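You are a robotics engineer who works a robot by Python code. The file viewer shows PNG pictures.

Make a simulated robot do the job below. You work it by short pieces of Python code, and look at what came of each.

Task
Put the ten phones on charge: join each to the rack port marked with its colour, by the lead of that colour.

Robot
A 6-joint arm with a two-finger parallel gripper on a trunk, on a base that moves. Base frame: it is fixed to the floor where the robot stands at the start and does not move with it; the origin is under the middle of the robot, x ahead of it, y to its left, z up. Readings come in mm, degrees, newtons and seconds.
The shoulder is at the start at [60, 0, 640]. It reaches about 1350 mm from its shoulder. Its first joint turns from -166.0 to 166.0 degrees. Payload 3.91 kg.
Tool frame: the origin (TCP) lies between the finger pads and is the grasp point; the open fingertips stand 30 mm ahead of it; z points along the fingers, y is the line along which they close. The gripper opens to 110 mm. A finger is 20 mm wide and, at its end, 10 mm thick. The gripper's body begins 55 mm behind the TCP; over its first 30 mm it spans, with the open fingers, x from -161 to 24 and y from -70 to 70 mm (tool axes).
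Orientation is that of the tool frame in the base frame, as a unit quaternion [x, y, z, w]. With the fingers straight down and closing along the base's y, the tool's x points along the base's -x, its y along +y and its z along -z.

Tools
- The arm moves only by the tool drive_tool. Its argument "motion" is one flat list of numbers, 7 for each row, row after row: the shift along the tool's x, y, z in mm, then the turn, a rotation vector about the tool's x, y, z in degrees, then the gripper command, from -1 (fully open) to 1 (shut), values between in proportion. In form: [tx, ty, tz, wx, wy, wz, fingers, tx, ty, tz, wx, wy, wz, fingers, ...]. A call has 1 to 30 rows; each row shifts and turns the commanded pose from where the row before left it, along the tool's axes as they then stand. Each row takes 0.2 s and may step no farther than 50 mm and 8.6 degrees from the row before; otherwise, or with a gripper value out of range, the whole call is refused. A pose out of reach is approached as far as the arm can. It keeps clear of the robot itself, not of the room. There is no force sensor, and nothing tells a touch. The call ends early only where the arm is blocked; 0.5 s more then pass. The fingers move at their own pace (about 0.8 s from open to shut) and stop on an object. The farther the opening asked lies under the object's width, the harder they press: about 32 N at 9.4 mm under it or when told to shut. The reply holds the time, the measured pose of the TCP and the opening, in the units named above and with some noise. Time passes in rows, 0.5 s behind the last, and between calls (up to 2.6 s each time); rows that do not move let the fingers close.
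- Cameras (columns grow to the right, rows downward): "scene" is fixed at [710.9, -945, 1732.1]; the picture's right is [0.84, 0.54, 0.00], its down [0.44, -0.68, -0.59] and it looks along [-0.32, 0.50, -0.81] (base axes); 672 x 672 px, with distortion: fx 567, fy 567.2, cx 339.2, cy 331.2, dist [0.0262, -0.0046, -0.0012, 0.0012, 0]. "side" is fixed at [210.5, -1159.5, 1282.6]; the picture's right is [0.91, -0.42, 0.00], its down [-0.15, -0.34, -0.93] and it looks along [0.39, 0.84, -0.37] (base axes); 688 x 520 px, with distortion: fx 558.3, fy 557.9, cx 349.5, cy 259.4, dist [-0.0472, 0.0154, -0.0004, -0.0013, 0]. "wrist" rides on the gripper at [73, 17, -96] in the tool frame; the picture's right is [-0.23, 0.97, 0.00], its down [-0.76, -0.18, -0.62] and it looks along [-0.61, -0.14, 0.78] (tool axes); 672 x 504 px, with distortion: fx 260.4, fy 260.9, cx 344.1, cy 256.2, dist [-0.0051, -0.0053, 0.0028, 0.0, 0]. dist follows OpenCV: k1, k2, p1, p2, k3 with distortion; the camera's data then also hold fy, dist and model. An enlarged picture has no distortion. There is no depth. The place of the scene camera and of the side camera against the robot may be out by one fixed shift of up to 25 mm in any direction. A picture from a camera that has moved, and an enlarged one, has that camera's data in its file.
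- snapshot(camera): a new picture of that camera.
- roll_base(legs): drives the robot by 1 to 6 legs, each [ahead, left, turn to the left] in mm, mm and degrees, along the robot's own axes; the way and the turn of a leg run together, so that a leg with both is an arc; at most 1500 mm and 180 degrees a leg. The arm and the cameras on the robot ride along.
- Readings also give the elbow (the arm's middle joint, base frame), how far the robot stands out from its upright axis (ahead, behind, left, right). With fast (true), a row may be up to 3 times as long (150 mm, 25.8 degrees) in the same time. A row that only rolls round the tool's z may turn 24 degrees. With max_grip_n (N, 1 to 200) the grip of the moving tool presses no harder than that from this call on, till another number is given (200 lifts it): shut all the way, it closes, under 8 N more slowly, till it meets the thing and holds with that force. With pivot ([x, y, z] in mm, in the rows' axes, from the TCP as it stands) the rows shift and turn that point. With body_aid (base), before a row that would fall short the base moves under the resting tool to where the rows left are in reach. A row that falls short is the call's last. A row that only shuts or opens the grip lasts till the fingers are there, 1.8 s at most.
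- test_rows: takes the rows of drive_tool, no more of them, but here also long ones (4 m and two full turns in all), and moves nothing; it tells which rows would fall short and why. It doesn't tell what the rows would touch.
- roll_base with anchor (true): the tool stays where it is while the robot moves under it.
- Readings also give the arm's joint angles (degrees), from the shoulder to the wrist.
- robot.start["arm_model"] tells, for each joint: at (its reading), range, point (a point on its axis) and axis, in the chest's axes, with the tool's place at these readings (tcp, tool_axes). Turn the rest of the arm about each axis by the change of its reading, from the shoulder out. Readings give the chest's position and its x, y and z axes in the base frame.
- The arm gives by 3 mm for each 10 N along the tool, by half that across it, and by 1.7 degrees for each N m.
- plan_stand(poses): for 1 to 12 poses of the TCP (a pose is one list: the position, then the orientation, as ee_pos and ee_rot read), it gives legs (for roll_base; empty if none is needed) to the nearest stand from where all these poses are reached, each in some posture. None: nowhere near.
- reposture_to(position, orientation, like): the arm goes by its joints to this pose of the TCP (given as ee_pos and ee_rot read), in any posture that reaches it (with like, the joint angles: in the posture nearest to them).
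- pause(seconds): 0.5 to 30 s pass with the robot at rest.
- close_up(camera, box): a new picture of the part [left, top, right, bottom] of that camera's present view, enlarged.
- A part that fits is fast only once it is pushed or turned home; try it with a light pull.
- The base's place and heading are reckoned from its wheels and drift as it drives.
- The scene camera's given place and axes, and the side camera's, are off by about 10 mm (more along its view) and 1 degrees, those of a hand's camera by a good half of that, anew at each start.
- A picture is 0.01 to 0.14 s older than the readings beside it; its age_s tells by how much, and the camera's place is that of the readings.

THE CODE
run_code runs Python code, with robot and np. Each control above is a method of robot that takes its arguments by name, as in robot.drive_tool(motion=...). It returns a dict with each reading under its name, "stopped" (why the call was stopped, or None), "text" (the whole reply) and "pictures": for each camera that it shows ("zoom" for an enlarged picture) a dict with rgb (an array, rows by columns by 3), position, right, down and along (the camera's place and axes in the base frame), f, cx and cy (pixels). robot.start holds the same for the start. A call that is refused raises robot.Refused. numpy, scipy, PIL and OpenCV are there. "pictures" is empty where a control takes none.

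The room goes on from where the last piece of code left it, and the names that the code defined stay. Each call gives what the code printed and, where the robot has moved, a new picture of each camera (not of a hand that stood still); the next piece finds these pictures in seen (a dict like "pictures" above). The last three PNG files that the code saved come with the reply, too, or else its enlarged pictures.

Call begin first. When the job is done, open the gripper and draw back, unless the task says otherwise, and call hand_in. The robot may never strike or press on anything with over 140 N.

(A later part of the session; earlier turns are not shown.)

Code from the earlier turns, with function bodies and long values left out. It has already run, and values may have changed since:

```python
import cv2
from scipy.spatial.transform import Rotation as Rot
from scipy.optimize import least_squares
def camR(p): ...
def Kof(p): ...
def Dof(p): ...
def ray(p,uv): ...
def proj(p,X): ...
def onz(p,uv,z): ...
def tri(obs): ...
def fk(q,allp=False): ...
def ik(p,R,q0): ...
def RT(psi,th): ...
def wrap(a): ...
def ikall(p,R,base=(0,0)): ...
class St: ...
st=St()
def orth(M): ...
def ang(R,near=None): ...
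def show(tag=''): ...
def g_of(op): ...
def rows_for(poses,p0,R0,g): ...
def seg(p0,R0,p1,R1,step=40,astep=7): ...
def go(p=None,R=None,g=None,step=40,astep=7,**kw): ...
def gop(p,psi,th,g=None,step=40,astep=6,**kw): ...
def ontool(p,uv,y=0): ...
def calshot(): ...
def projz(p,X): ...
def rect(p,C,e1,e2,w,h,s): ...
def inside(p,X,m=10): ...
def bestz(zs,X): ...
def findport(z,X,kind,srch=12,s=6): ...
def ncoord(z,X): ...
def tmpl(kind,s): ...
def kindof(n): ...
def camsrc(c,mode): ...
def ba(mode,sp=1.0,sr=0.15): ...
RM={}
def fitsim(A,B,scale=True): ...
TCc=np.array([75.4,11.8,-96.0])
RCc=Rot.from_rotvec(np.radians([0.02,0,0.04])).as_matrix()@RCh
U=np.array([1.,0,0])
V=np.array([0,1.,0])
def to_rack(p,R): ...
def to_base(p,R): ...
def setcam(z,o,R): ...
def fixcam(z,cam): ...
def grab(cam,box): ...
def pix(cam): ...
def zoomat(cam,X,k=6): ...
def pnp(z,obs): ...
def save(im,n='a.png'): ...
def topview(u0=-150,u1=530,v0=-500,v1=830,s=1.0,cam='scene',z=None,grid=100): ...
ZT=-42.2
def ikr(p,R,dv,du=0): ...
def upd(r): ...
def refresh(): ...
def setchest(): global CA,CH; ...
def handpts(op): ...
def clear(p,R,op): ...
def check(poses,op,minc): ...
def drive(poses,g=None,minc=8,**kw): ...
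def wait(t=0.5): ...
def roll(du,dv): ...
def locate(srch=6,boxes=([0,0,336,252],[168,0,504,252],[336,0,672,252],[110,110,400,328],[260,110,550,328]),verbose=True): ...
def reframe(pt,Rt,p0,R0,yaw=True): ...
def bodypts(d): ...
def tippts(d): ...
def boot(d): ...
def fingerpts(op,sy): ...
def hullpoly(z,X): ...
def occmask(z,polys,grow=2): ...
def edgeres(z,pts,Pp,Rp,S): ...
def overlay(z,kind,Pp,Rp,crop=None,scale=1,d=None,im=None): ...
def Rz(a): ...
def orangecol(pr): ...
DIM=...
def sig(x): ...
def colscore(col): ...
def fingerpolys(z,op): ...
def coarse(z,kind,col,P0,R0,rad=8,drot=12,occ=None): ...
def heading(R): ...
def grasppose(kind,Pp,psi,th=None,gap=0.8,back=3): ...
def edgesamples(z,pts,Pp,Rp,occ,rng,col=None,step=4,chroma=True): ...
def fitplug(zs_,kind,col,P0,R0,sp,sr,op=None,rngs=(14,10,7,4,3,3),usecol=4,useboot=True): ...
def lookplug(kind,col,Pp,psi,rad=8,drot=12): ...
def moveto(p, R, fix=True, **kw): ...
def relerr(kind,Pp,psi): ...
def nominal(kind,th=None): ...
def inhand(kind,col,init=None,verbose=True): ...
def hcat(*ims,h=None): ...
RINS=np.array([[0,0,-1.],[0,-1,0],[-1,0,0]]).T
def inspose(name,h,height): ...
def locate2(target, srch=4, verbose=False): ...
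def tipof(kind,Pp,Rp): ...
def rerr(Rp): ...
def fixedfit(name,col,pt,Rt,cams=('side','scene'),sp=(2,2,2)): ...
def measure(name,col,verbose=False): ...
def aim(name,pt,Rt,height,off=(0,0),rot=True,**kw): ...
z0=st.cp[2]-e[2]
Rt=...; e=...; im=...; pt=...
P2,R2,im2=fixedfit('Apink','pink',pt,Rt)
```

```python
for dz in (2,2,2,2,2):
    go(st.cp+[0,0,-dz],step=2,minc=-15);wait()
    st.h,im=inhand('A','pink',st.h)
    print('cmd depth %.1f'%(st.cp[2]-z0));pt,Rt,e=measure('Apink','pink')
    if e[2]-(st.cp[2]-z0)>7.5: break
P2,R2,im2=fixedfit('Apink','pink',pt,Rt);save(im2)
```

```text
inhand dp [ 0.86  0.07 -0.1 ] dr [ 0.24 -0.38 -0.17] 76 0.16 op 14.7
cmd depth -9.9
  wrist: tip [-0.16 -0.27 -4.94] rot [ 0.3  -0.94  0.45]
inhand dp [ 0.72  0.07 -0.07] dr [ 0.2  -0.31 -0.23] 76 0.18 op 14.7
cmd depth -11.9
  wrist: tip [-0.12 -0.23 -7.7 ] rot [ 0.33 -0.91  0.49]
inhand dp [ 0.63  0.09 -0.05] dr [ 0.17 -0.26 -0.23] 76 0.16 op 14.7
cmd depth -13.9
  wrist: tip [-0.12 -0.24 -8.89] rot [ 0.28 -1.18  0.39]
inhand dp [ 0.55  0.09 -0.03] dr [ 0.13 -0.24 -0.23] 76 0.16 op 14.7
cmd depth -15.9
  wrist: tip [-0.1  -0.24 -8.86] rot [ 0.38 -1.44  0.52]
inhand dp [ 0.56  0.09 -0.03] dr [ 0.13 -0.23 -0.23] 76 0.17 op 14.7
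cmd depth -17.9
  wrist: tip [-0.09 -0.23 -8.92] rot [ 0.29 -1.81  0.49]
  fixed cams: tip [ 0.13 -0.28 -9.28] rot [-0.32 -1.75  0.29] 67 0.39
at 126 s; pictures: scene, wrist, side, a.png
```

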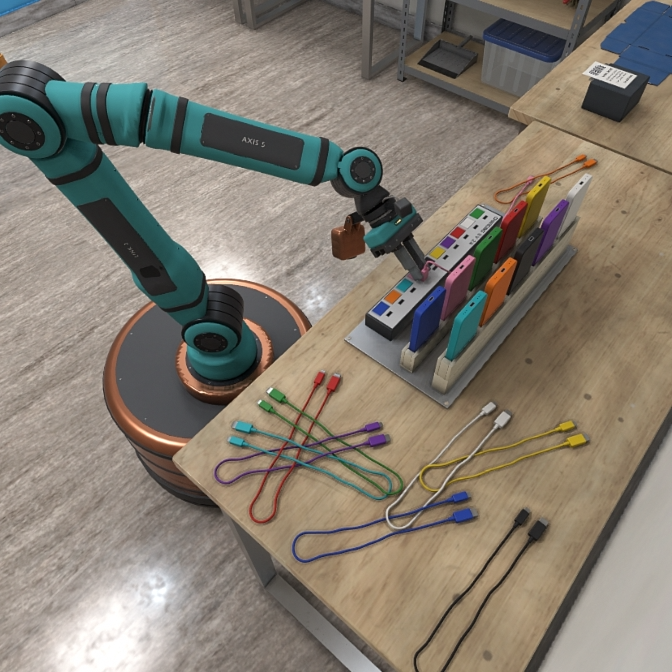

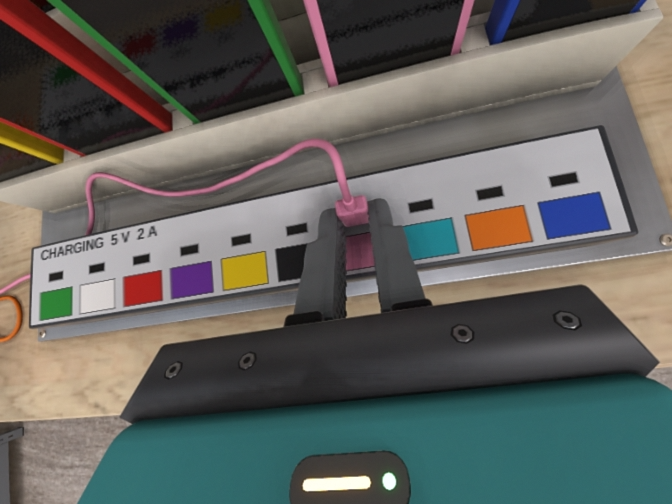

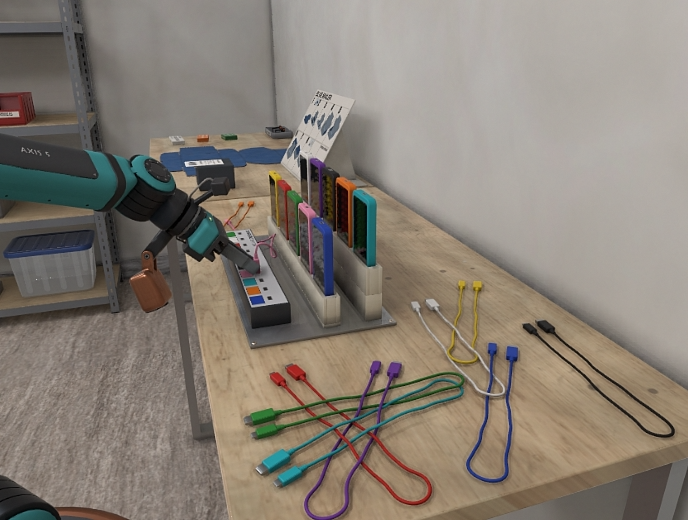

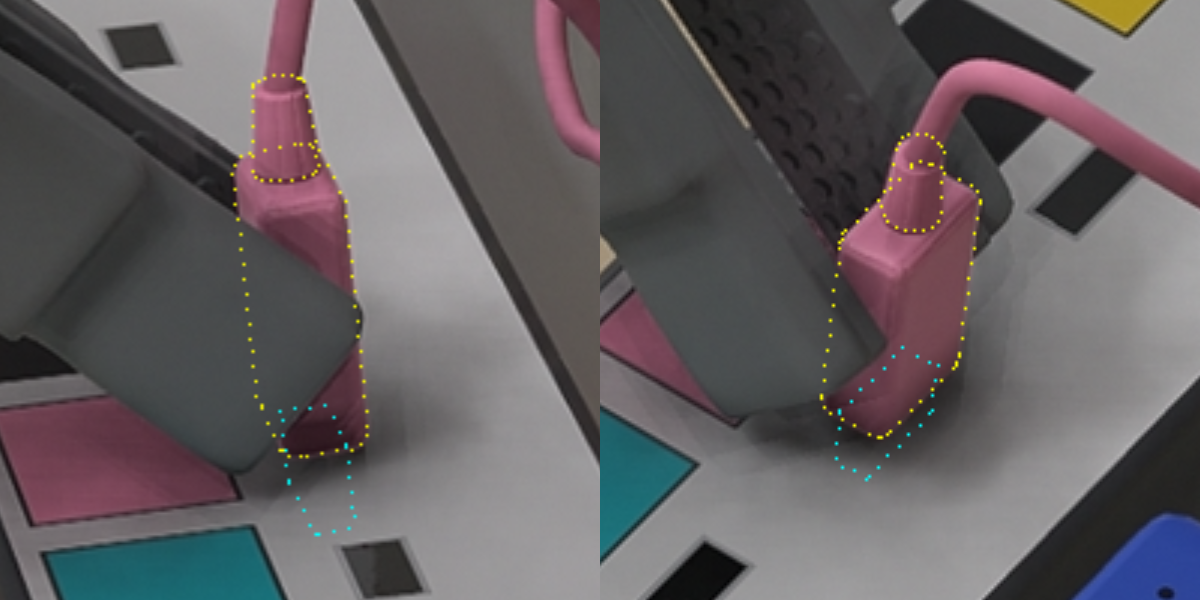

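```python
for d in (-9,-7):
    go([st.cp[0],st.cp[1],z0+d],step=3,minc=-15);wait();print('cmd',d);pt,Rt,e=measure('Apink','pink')
go([st.cp[0],st.cp[1],z0-13],step=3,minc=-15);go([st.cp[0],st.cp[1],z0-9.5],step=3,minc=-15);wait();pt,Rt,e=measure('Apink','pink')
go(g=g_of(24),minc=-15);wait()
go(st.cp+[-12,0,8],step=5,minc=-15);go(st.cp+[-25,0,30],step=15,minc=0);wait()
st.used.add('Apink')
def seated(name,col,cams=('side','scene')):
    kind=name[0];d=DIM[kind];Pp=RM[name]+[0,0,d['L']/2];zs_=[zoomat(c,Pp,6) for c in cams]
    P2,R2,info=fitplug(zs_,kind,col,Pp,RINS,np.array([3,.3,.3]),np.array([1,2,2]),None,rngs=(6,4,3,2,2),usecol=3)
    print('seated?',name,'tip',tipof(kind,P2,R2)-RM[name],'rot',rerr(R2),info['n'],info['med'])
    return np.hstack([overlay(z,kind,P2,R2,crop=160,scale=2.5) for z in zs_])
save(seated('Apink','pink'))
gop([-40,200,170],180,-30)
gop([0,520,130],120,0);wait()
save(zoomat('wrist',[0,540,ZT],1.6)['rgb'],'b.png')
```

```text
cmd -9
  wrist: tip [-0.2  -0.22 -8.87] rot [ 0.1  -0.34  0.39]
cmd -7
  wrist: tip [-0.22 -0.13 -8.41] rot [ 0.12 -0.    0.45]
  wrist: tip [-0.17 -0.1  -8.49] rot [ 0.2  -0.75  0.51]
seated? Apink tip [ 0.03  0.2  -8.83] rot [ 1.13 -0.75  0.02] 104 0.26
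at 139 s; pictures: scene, wrist, side, a.png, b.png
```

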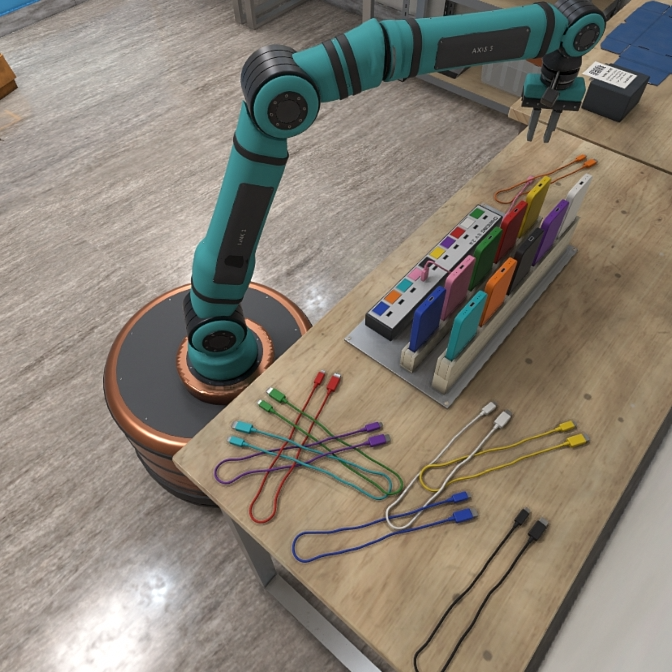

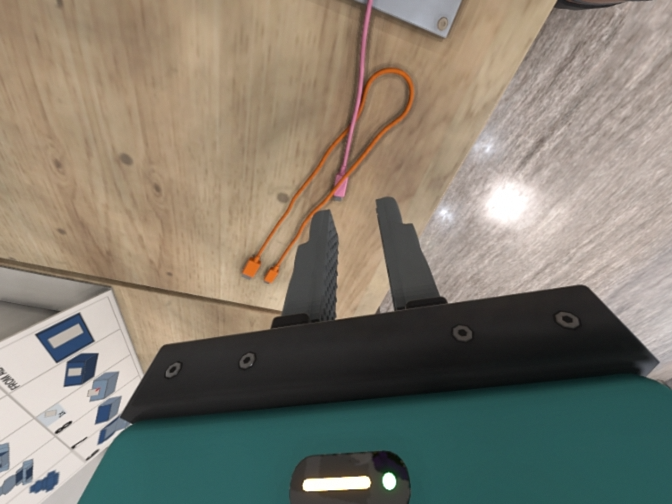

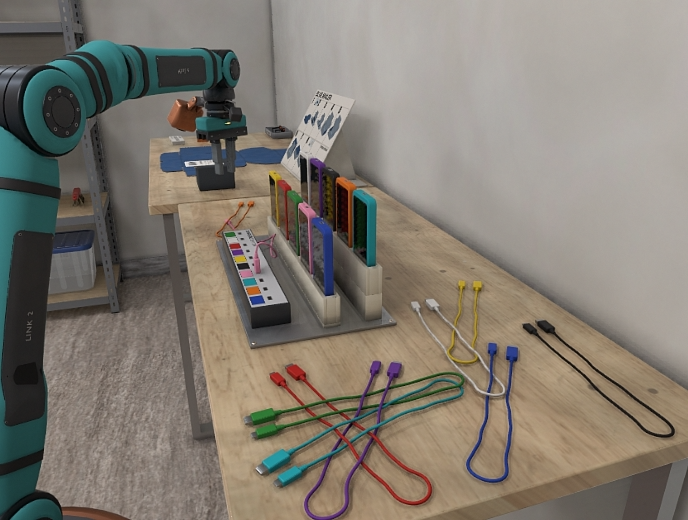

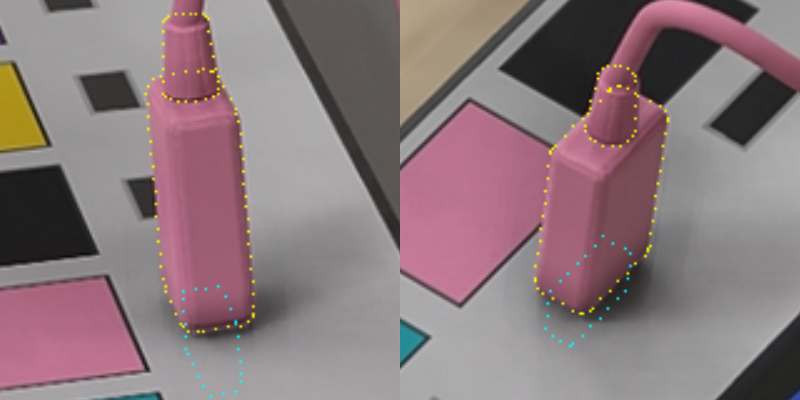

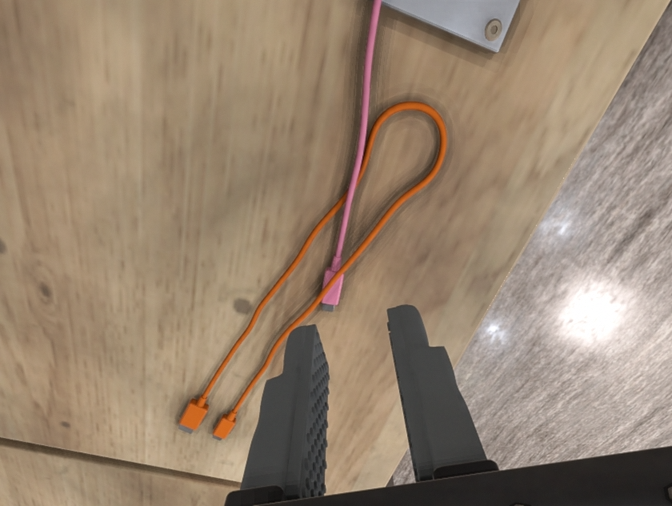

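```python
def pick(kind,col,Pp,psi,th=45,op=None,side=0.,back=3,rad=8,drot=12,hover=35,pre=None,gap=0.9):
    d=DIM[kind];op=op or d['W']+6;Pp=np.array([Pp[0],Pp[1],ZT+d['H']/2]);ims=[]
    def gp():
        p,R=grasppose(kind,Pp,psi,th,gap,back);return p+Rz(psi)@np.array([0,side,0]),R
    p,R=gp();psi=st.psi+wrap(psi-st.psi) if pre is None else pre+wrap(psi-pre)
    gop(p+[0,0,hover],psi,th,g=g_of(op),step=30);wait()
    for k,hgt in enumerate((13,0.0)):
        Pp,ps,im=lookplug(kind,col,Pp,psi,rad if k==0 else 4,drot if k==0 else 3);psi=psi+wrap(ps-psi);ims.append(im)
        if st.info['med']>0.7 or st.info['n']<40: save(np.hstack(ims));raise RuntimeError('poor fit')
        p,R=gp();moveto(p+[0,0,hgt],R,step=10 if k==0 else 5,minc=-4);wait()
    st.psi=psi
    Pp,ps,im=lookplug(kind,col,Pp,psi,0);ims.append(im);p,R=gp();e=Rz(psi).T@(p-st.p);print('  to go',e)
    if e[2]<-2.0 or e[2]>2.5 or abs(e[0])>4: save(np.hstack(ims));raise RuntimeError('not down')
    if abs(e[2])>0.4: go(st.cp+[0,0,e[2]],minc=-4)
    go(g=1.0,minc=-4);wait(0.5)
    go(st.cp+[0,0,12],step=4,minc=-4);wait()
    p0,R0=grasppose(kind,np.zeros(3),0,th,gap,back);print('  opening',st.op)
    if st.op<d['W']-3 or st.op>d['W']+0.5: save(np.hstack(ims));raise RuntimeError('bad grip')
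    st.h,im=inhand(kind,col,(-R0.T@p0,R0.T));ims.append(im);st.th=th
    return np.hstack(ims)
def lookplug(kind,col,Pp,psi,rad=8,drot=12):
    z=zoomat('wrist',Pp,4.5)
    if rad:
        Pp,Rp,sc=coarse(z,kind,col,Pp,Rz(psi),rad,drot,occmask(z,fingerpolys(z,st.op)))
    else: Rp,sc=Rz(psi),0
    Pp,Rp,info=fitplug([z],kind,col,Pp,Rp,np.array([5,5,1.5]),np.array([.3,.3,8]),st.op);st.info=info
    print('look',kind,col,Pp,'psi %.1f'%heading(Rp),'score %.2f'%sc,info['n'],info['med'])
    return Pp,heading(Rp),overlay(z,kind,Pp,Rp,crop=330)
def wtop(C,w=300,h=300,s=2.5,k=1.0,grid=50):
    C=np.array([C[0],C[1],ZT+5.]);z=zoomat('wrist',C,k) if k>1.05 else grab('wrist',[0,0,672,504]);im=rect(z,C,-V,-U,w,h,s)
    for u in range(int(np.ceil((C[0]-h/2)/grid))*grid,int(C[0]+h/2),grid):
        y=int((C[0]+h/2-u)*s);cv2.putText(im,str(u),(2,y+4),0,0.45,(255,255,0),1)
        for v in range(int(np.ceil((C[1]-w/2)/grid))*grid,int(C[1]+w/2),grid):
            x=int((C[1]+w/2-v)*s);cv2.drawMarker(im,(x,y),(255,255,255),0,7,1);cv2.putText(im,str(v),(x-14,14),0,0.45,(255,255,0),1)
    return im
def findplug(kind,col,C,rad=40,z=None):
    # full search on the table near C in a top view
    C=np.array([C[0],C[1],ZT+DIM[kind]['H']/2]);z=z or zoomat('wrist',C,2);s=2;w=2*rad+60
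    S=colscore(col)(rect(z,C,-V,-U,w,w,s))/255-0.35;d=DIM[kind];best=(-1e9,)
    for a in range(0,360,4):
        m=np.zeros((60*s+1,)*2,np.uint8)
        for pts in(bodypts(d),boot(d)):
            X=pts@Rz(a).T+C;q=np.array([onz(z,uv,C[2]) for uv in hullpoly(z,X)[0][::2]])-C
            cv2.fillConvexPoly(m,np.round(np.c_[-q[:,1],-q[:,0]]*s+30*s).astype(np.int32),1)
        ring=cv2.dilate(m,np.ones((9,9),np.uint8))-m;Mx=cv2.matchTemplate(S.astype(np.float32),m.astype(np.float32)-ring,cv2.TM_CCORR)
        _,mx,_,(i,j)=cv2.minMaxLoc(Mx);mx/=m.sum()
        if mx>best[0]: best=(mx,a,C+np.array([w/2-(j/s+30),w/2-(i/s+30),0]))
    print('find',kind,col,best[2],best[1],'%.2f'%best[0]);return best[2],best[1]
findplug('C','pink',[5,570]);Pp,psi=findplug('C','orange',[52,716],10);findplug('A','orange',[78,704],10)
t=wtop([20,610],340,220);save(t)
im=pick('C','orange',Pp,psi,th=25,op=17.5,side=0.7,back=6);save(im,'b.png')
```

```text
find C pink [ -2.5 557.5 -38.2] 100 0.42
find C orange [ 52.5 708.5 -38.2] 76 0.63
find A orange [ 79.  700.5 -37.7] 72 0.62
look C orange [ 54.85 715.45 -40.35] psi 73.5 score 0.55 115 0.32
look C orange [ 55.15 714.85 -39.4 ] psi 73.3 score 0.61 117 0.68
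look C orange [ 53.72 714.22 -40.87] psi 73.1 score 0.00 111 0.65
  to go [ 1.54 -0.78 -2.59]
Traceback (most recent call last):
  File "code35", line 51, in <module>
    im=pick('C','orange',Pp,psi,th=25,op=17.5,side=0.7,back=6);save(im,'b.png')
  File "code35", line 13, in pick
    if e[2]<-2.0 or e[2]>2.5 or abs(e[0])>4: save(np.hstack(ims));raise RuntimeError('not down')
                                                                  ^^^^^^^^^^^^^^^^^^^^^^^^^^^^^^
RuntimeError: not down
at 145 s; pictures: scene, wrist, side, a.png
```

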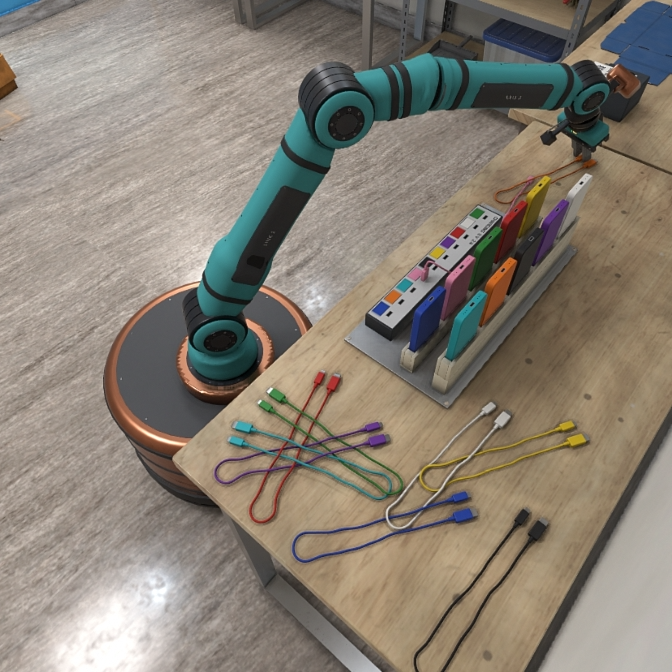

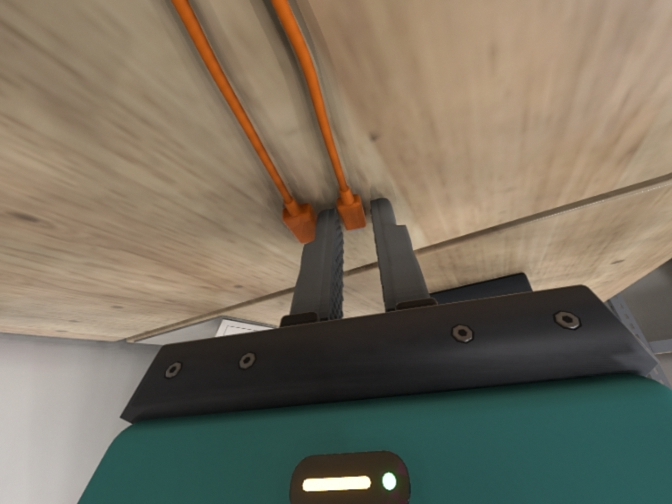

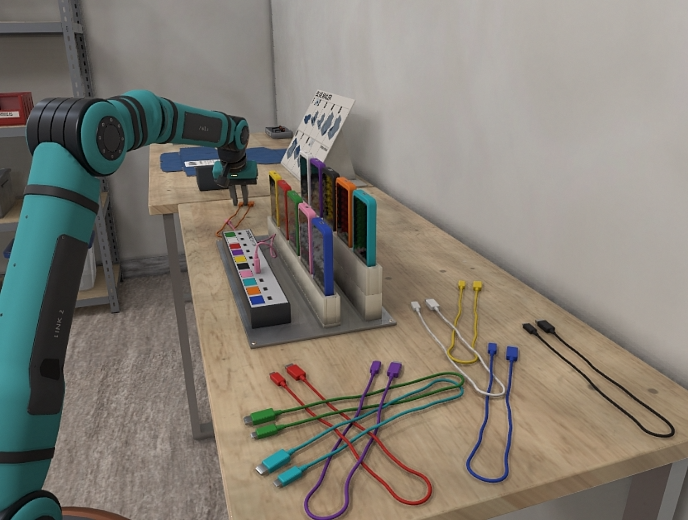

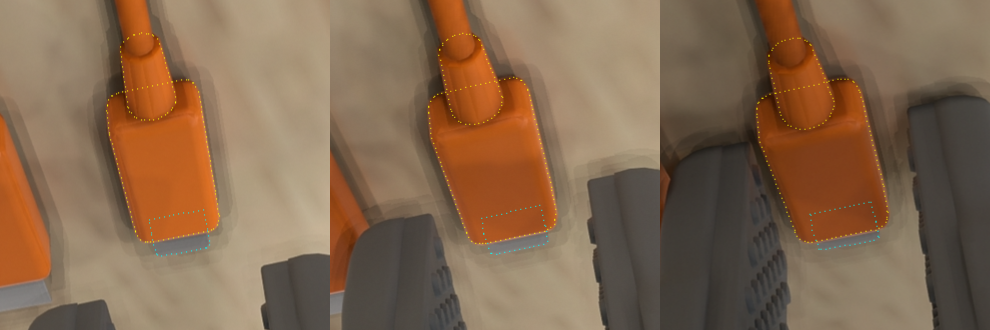

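```python
def fitplug(zs_,kind,col,P0,R0,sp,sr,op=None,rngs=(14,10,7,4,3,3),usecol=4,useboot=True,sb=0.08):
    d=DIM[kind];nz=len(zs_);x=np.zeros(6+nz);B,T=bodypts(d),boot(d);cs=colscore(col);ch=col not in('black','white')
    un=lambda x:(P0+R0@x[:3],R0@Rot.from_rotvec(np.radians(x[3:6])).as_matrix())
    ppm=[z['f']/((P0-z['position'])@z['along']) for z in zs_]
    for it,rng0 in enumerate(rngs):
        Pp,Rp=un(x);SS=[]
        for k,z in enumerate(zs_):
            rng=max(2,int(round(rng0*min(1,ppm[k]/8))))
            fp=fingerpolys(z,op) if op is not None else [];fp=fp+z.get('extra',[])
            hb=hullpoly(z,B@Rp.T+Pp)[0];ht=hullpoly(z,T@Rp.T+Pp)[0];c=cs if it<usecol else None
            e=np.array([[xx,rr*np.cos(a),rr*np.sin(a)] for xx,rr in((-d['L']/2-8.5,2.6),(-d['L']/2-25,3.5)) for a in np.radians(np.arange(0,360,30))]);he=hullpoly(z,e@Rp.T+Pp)[0]
            stp=4 if ppm[k]>6 else 2.5
            SS.append((k,z,B,edgesamples(z,B,Pp,Rp,occmask(z,fp+[ht,he],3),rng,c,stp,ch)))
            if useboot: SS.append((k,z,T,edgesamples(z,T,Pp,Rp,occmask(z,fp+[hb,he],2),rng,c,stp,ch)))
        def f(x):
            Pp,Rp=un(x);return np.concatenate([edgeres(z,pts,Pp,Rp,S)+x[6+k]*ppm[k] for k,z,pts,S in SS])
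        w=1
        for _ in range(3):
            s=least_squares(lambda x:np.r_[f(x)*w,x[:3]/sp,x[3:6]/sr,x[6:]/sb],x);x=s.x;e=f(x);w=1/np.sqrt(1+(e/max(.7,rng0/4))**2)
    return (*un(x),dict(n=len(e),ns=[sum(len(S) for kk,_,_,S in SS if kk==k) for k in range(nz)],med=round(float(np.median(np.abs(e))),2) if len(e) else 9,x=x))
Pp,psi,im=lookplug('C','orange',np.array([53,714,ZT+4]),73,0);print(st.info['x'],st.p)
go(g=1.0,minc=-4);wait();print(st.op)
go(st.cp+[0,0,12],step=4,minc=-4)
gop(st.cp+[-30,-25,55],90,25,step=15)
gop([-62,680,20],104,25,step=15);wait();show()
save(cv2.resize(im,None,fx=2,fy=2));save(zoomat('scene',[0,600,ZT],5)['rgb'],'b.png')
```

```text
look C orange [ 53.18 713.34 -40.17] psi 73.3 score 0.00 111 0.44
[-0.57 -0.37 -1.97  0.03  0.2   0.32  0.05] [ 49.02 703.7  -10.09]
11.1
 p [-62.71 678.79  16.1 ] ang [103.66  24.86   0.08] op 11.0 q [-55.4  21.7   0.   81.1  19.1  59.5 -49.4] err [-0.71 -1.21 -3.9 ] stopped None
at 151 s; pictures: scene, wrist, side, a.png, b.png
```

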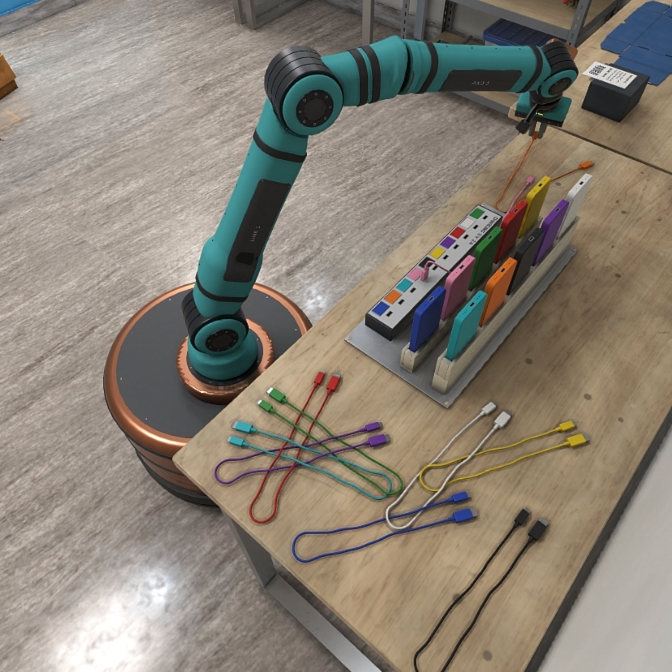

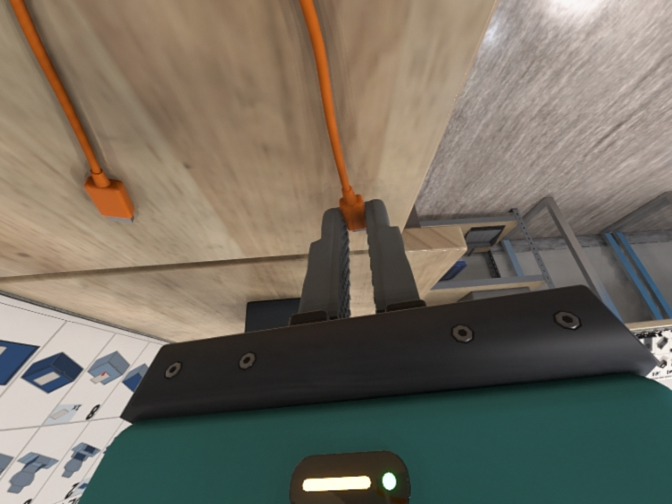

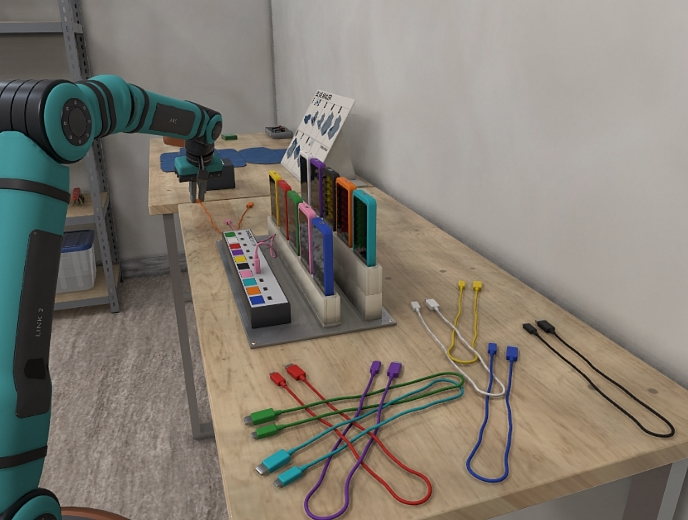

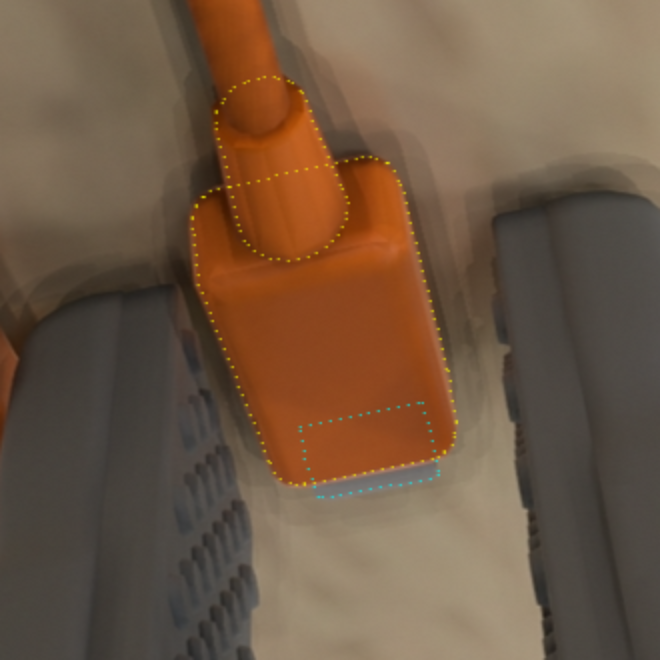

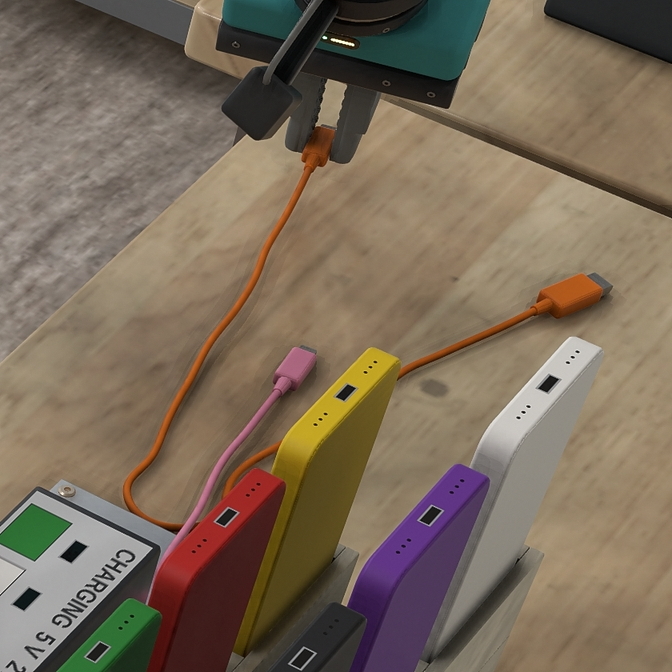

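```python
DIM['C'].update(W=12.4)
def putdown(zt,op):
    go([st.cp[0],st.cp[1],st.cp[2]+zt-st.p[2]],step=8,minc=-4);go(g=g_of(op),minc=-4);go(st.cp+[0,0,40],step=15,minc=-4)
putdown(-9.3,20)
gop([0,560,110],100,0);wait()
Pp,psi=findplug('C','pink',[0,560],25);save(wtop([10,570],340,220))
p,R=grasppose('C',Pp,psi);print(clear(p,R,20))
```

```text
find C pink [ -2.  560.  -38.2] 96 0.70
(np.float64(0.5878679656440369), 'table', array([ 10., -10.,  30.]))
at 156 s; pictures: scene, wrist, side, a.png
```

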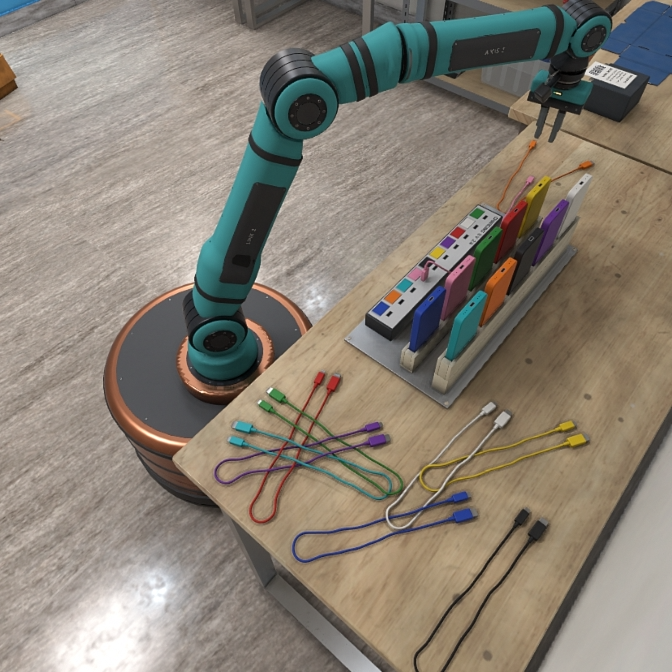

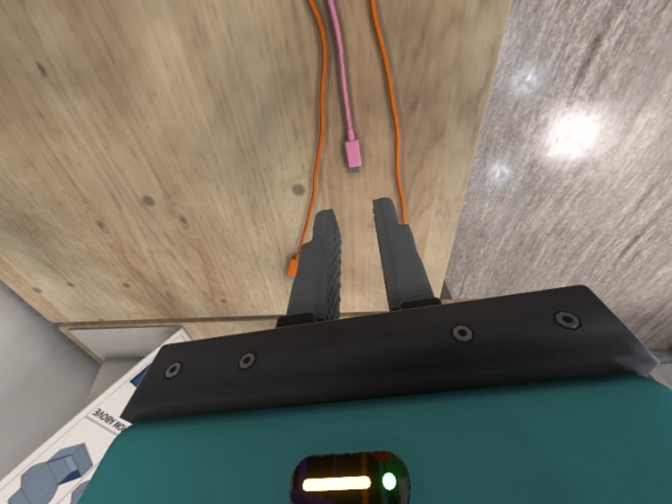

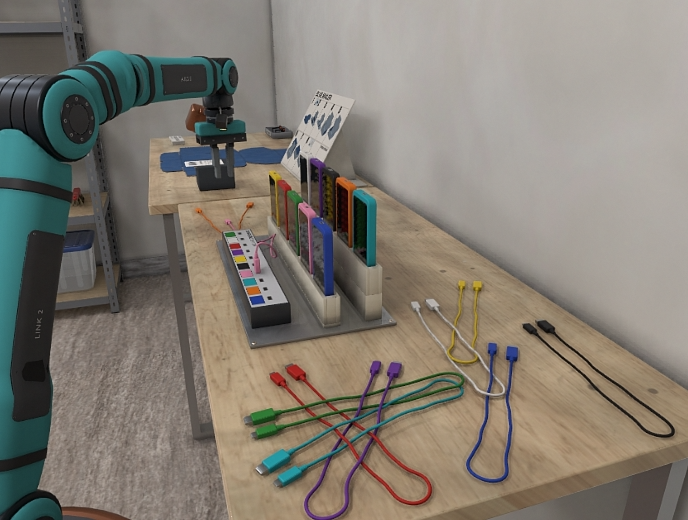

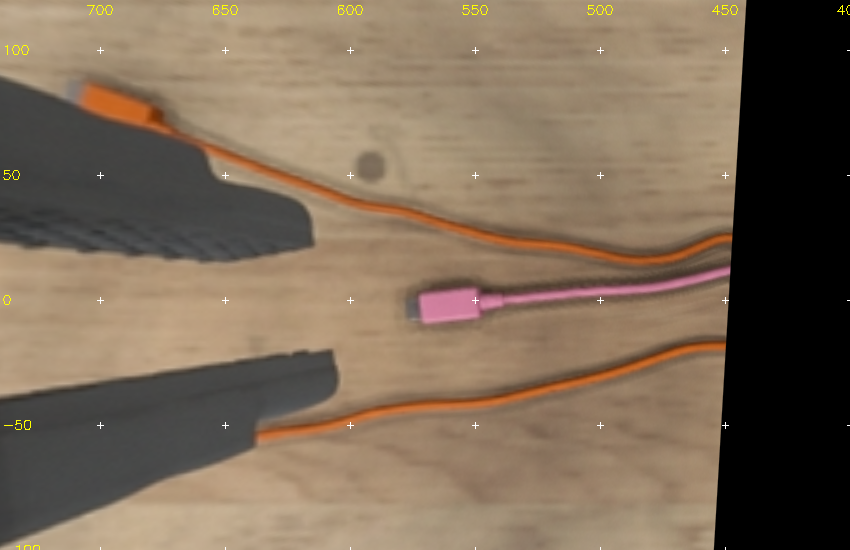

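```python
im=pick('C','pink',Pp,psi,op=20,back=3.5);save(im)
```

```text
look C pink [ -1.6  562.01 -37.78] psi 96.2 score 0.57 99 0.21
look C pink [ -2.34 560.17 -38.14] psi 96.1 score 0.57 90 0.19
look C pink [ -2.73 560.95 -38.27] psi 96.0 score 0.00 83 0.18
  to go [ 0.    0.09 -0.04]
  opening 11.0
inhand dp [ 0.65  0.03 -0.29] dr [-0.08  0.23  0.01] 52 0.06 op 11.0
at 164 s; pictures: scene, wrist, side, a.png
```

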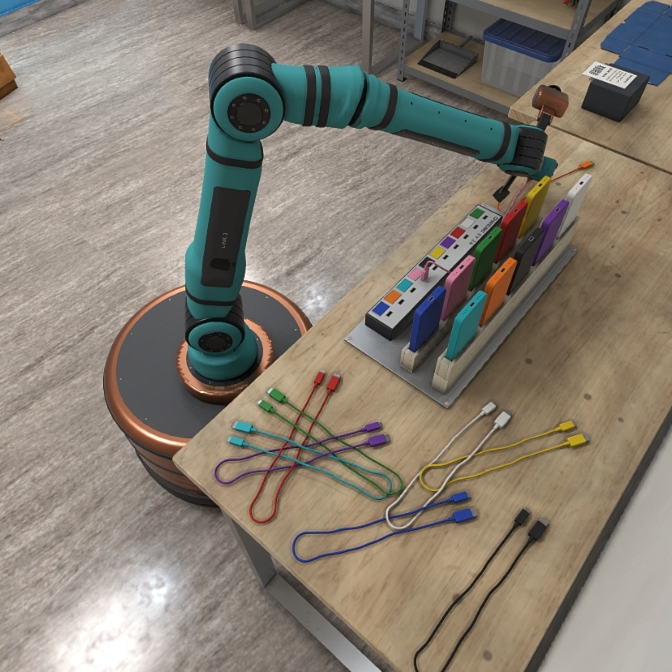

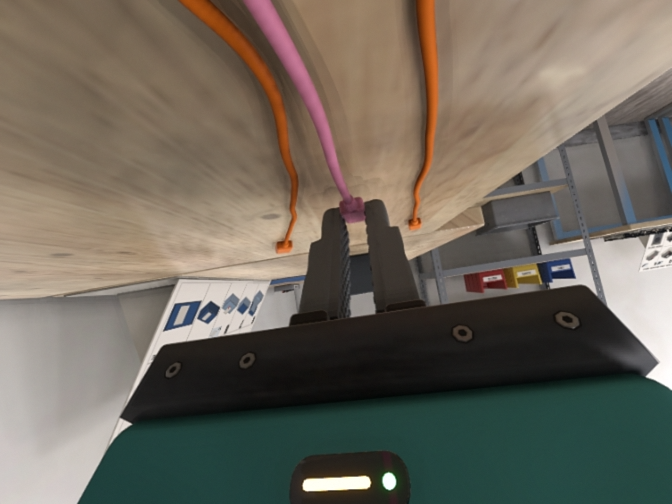

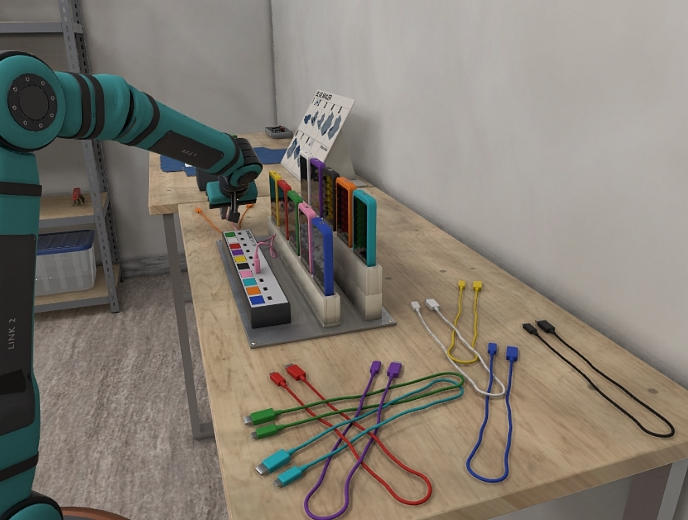

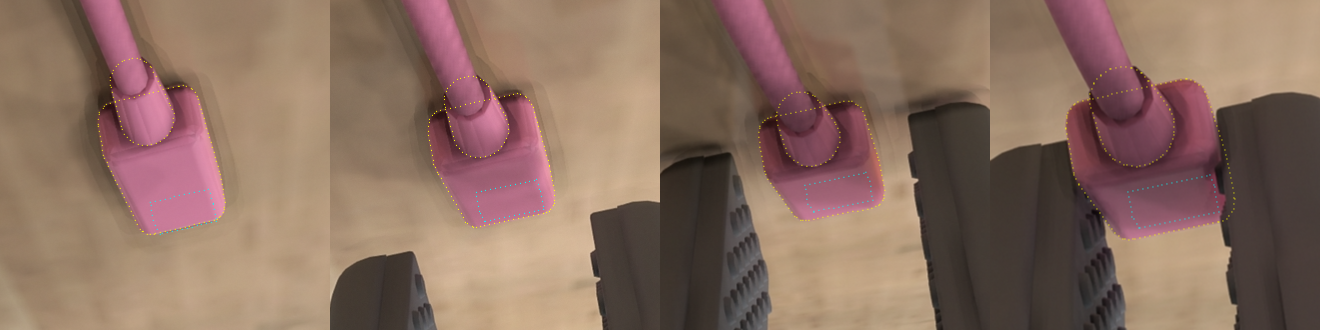

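```python
gop([0,500,100],96,45,step=20)
gop([-10,380,270],120,10,step=25,astep=5)
gop([-20,170,340],180,-45,step=25,astep=5);wait(1);show()
def views(C,k=2.5): return hcat(zoomat('side',C,k)['rgb'],zoomat('scene',C,k)['rgb'])
save(views([20,130,170],2.2))
```

```text
p [-20.61 169.08 336.34] ang [179.82 -45.1    0.09] op 11.0 q [ -41.5  -17.9    0.    96.2  -33.6   71.2 -130. ] err [-0.61 -0.92 -3.66] stopped None
at 174 s; pictures: scene, wrist, side, a.png
```

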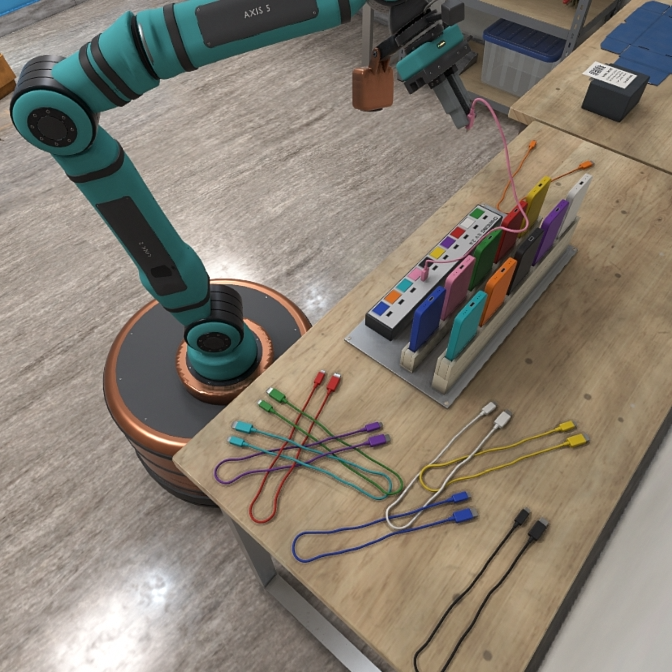

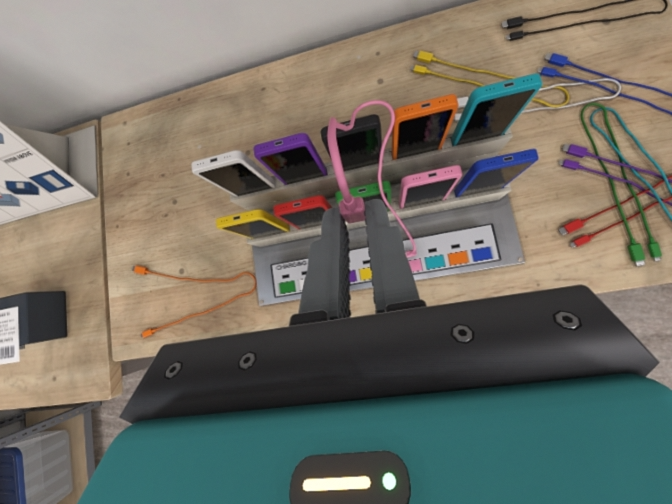

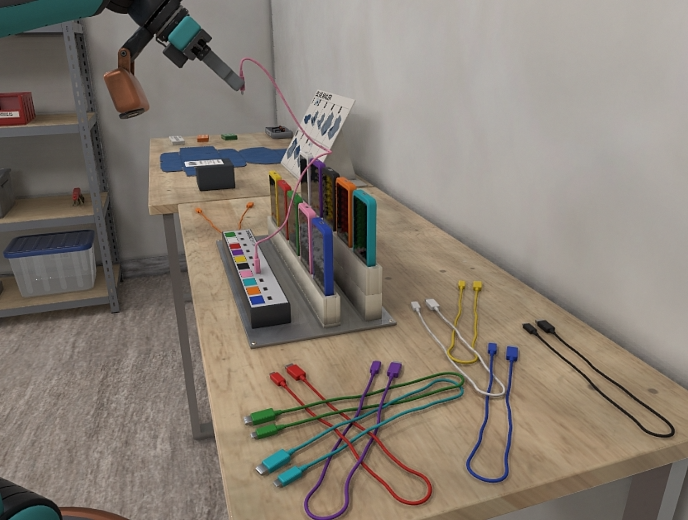

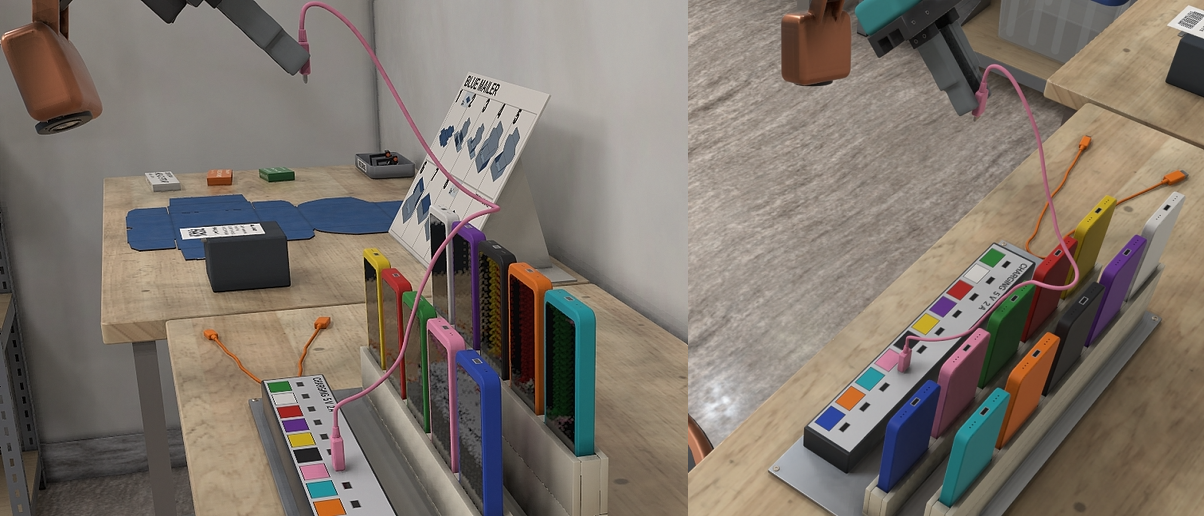

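```python
gop([-70,110,270],180,-45,step=15);wait(0.5);a=views([50,110,130],2.6)
gop([-70,90,200],180,-45,step=15);wait(0.5);b=views([50,110,130],2.6)
save(a);save(b,'b.png')
```

```text
at 179 s; pictures: scene, wrist, side, a.png, b.png
```

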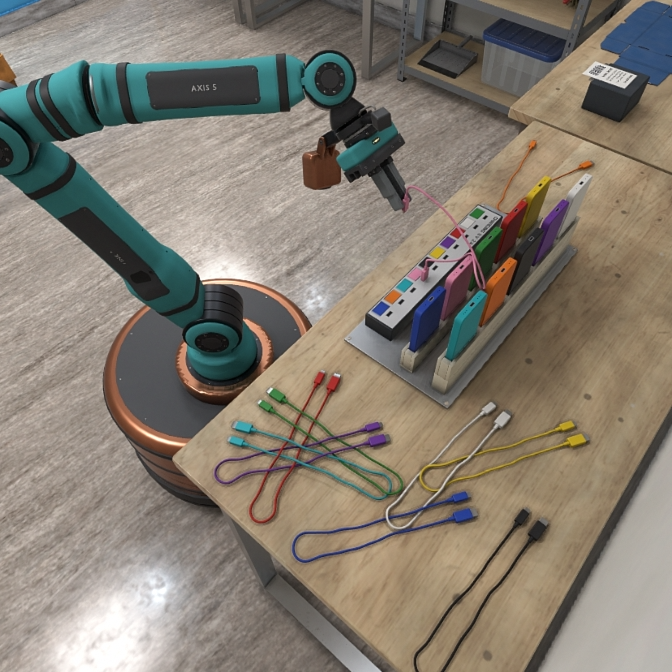

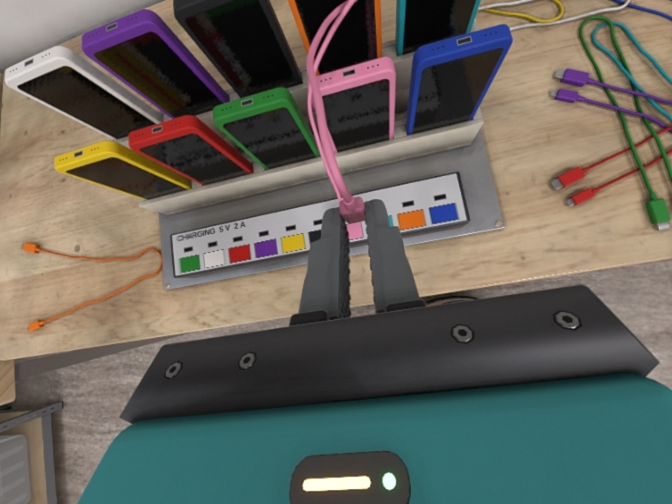

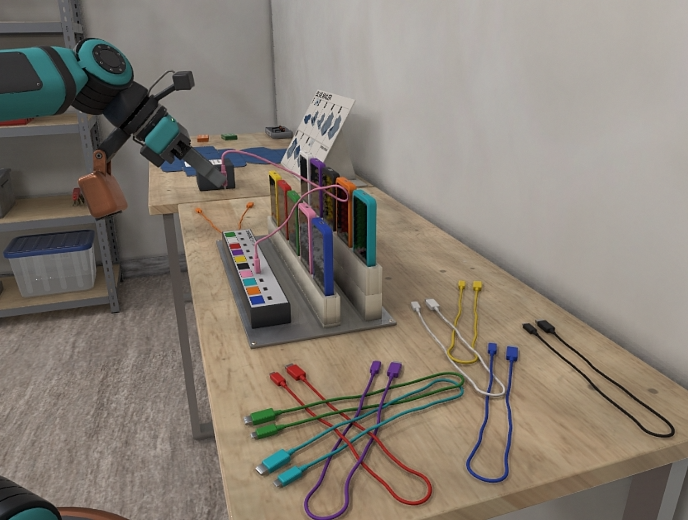

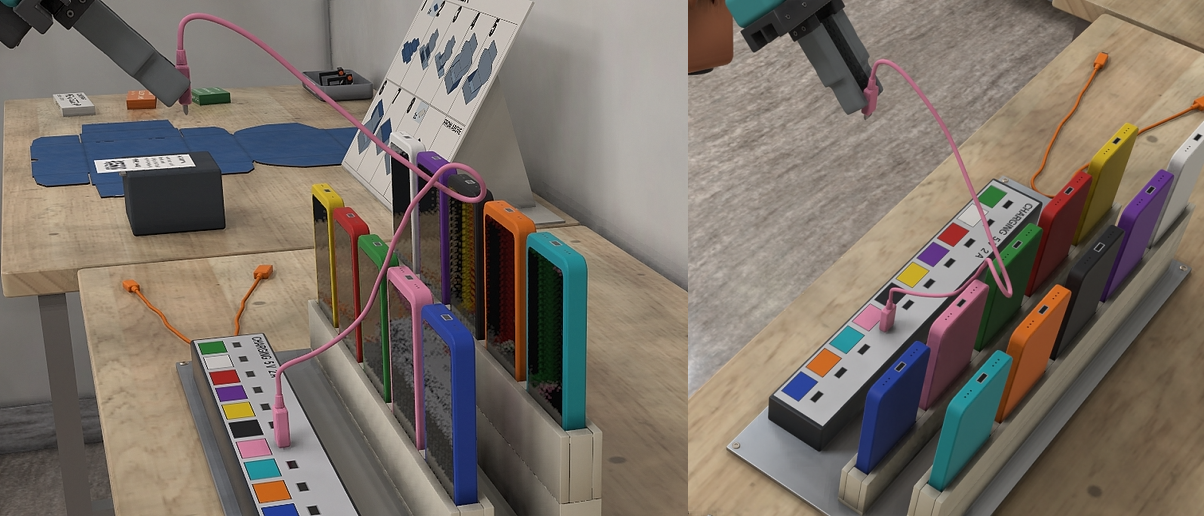

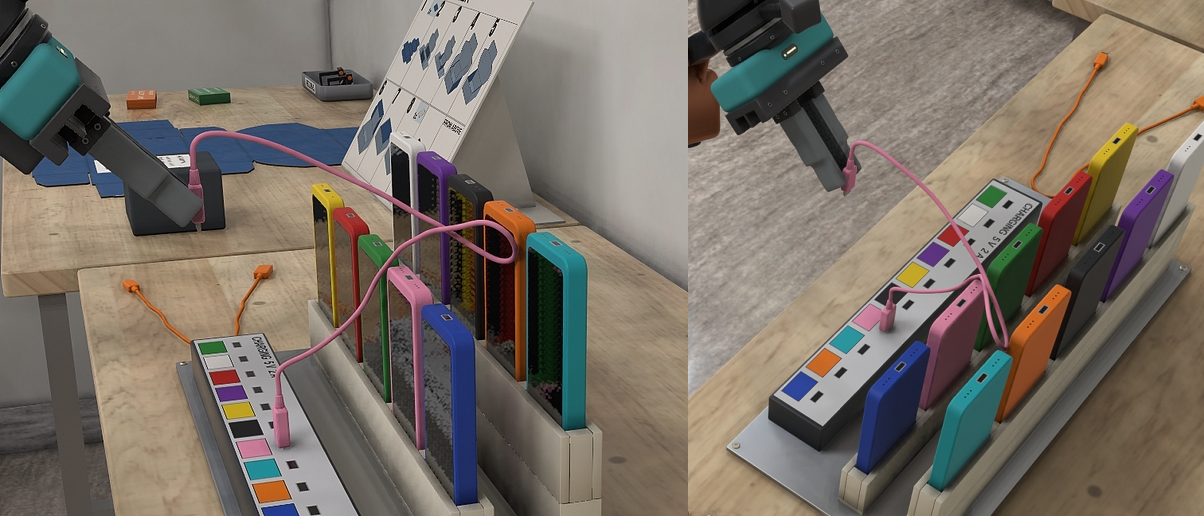

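```python
p,R=inspose('Cpink',st.h,22);print(p)
go([0,85,185],R,step=10);wait();a=views([50,110,130],2.6)
go(p,R,step=10);wait(1);b=views([70,90,130],3.5)
st.h,im=inhand('C','pink',st.h)
pt,Rt,e=measure('Cpink','pink',True);P2,R2,im2=fixedfit('Cpink','pink',pt,Rt)
save(b);save(hcat(im2,im),'b.png')
```

```text
[ 61.11  79.06 180.4 ]
inhand dp [-0.51  0.25  0.02] dr [ 0.58 -0.28  0.58] 50 0.31 op 11.0
  ports ['Corange', 'Cgreen', 'Cteal'] e [0.12 0.06 0.08] dp [-0.86  1.23  0.41] dr [-0.   -0.01 -0.02]
  wrist: tip [-1.75  0.29 21.4 ] rot [-0.85  0.73 -0.79]
  fixed cams: tip [-1.51  1.1  20.58] rot [-0.12  0.51 -0.9 ] 105 0.3
at 184 s; pictures: scene, wrist, side, a.png, b.png
```

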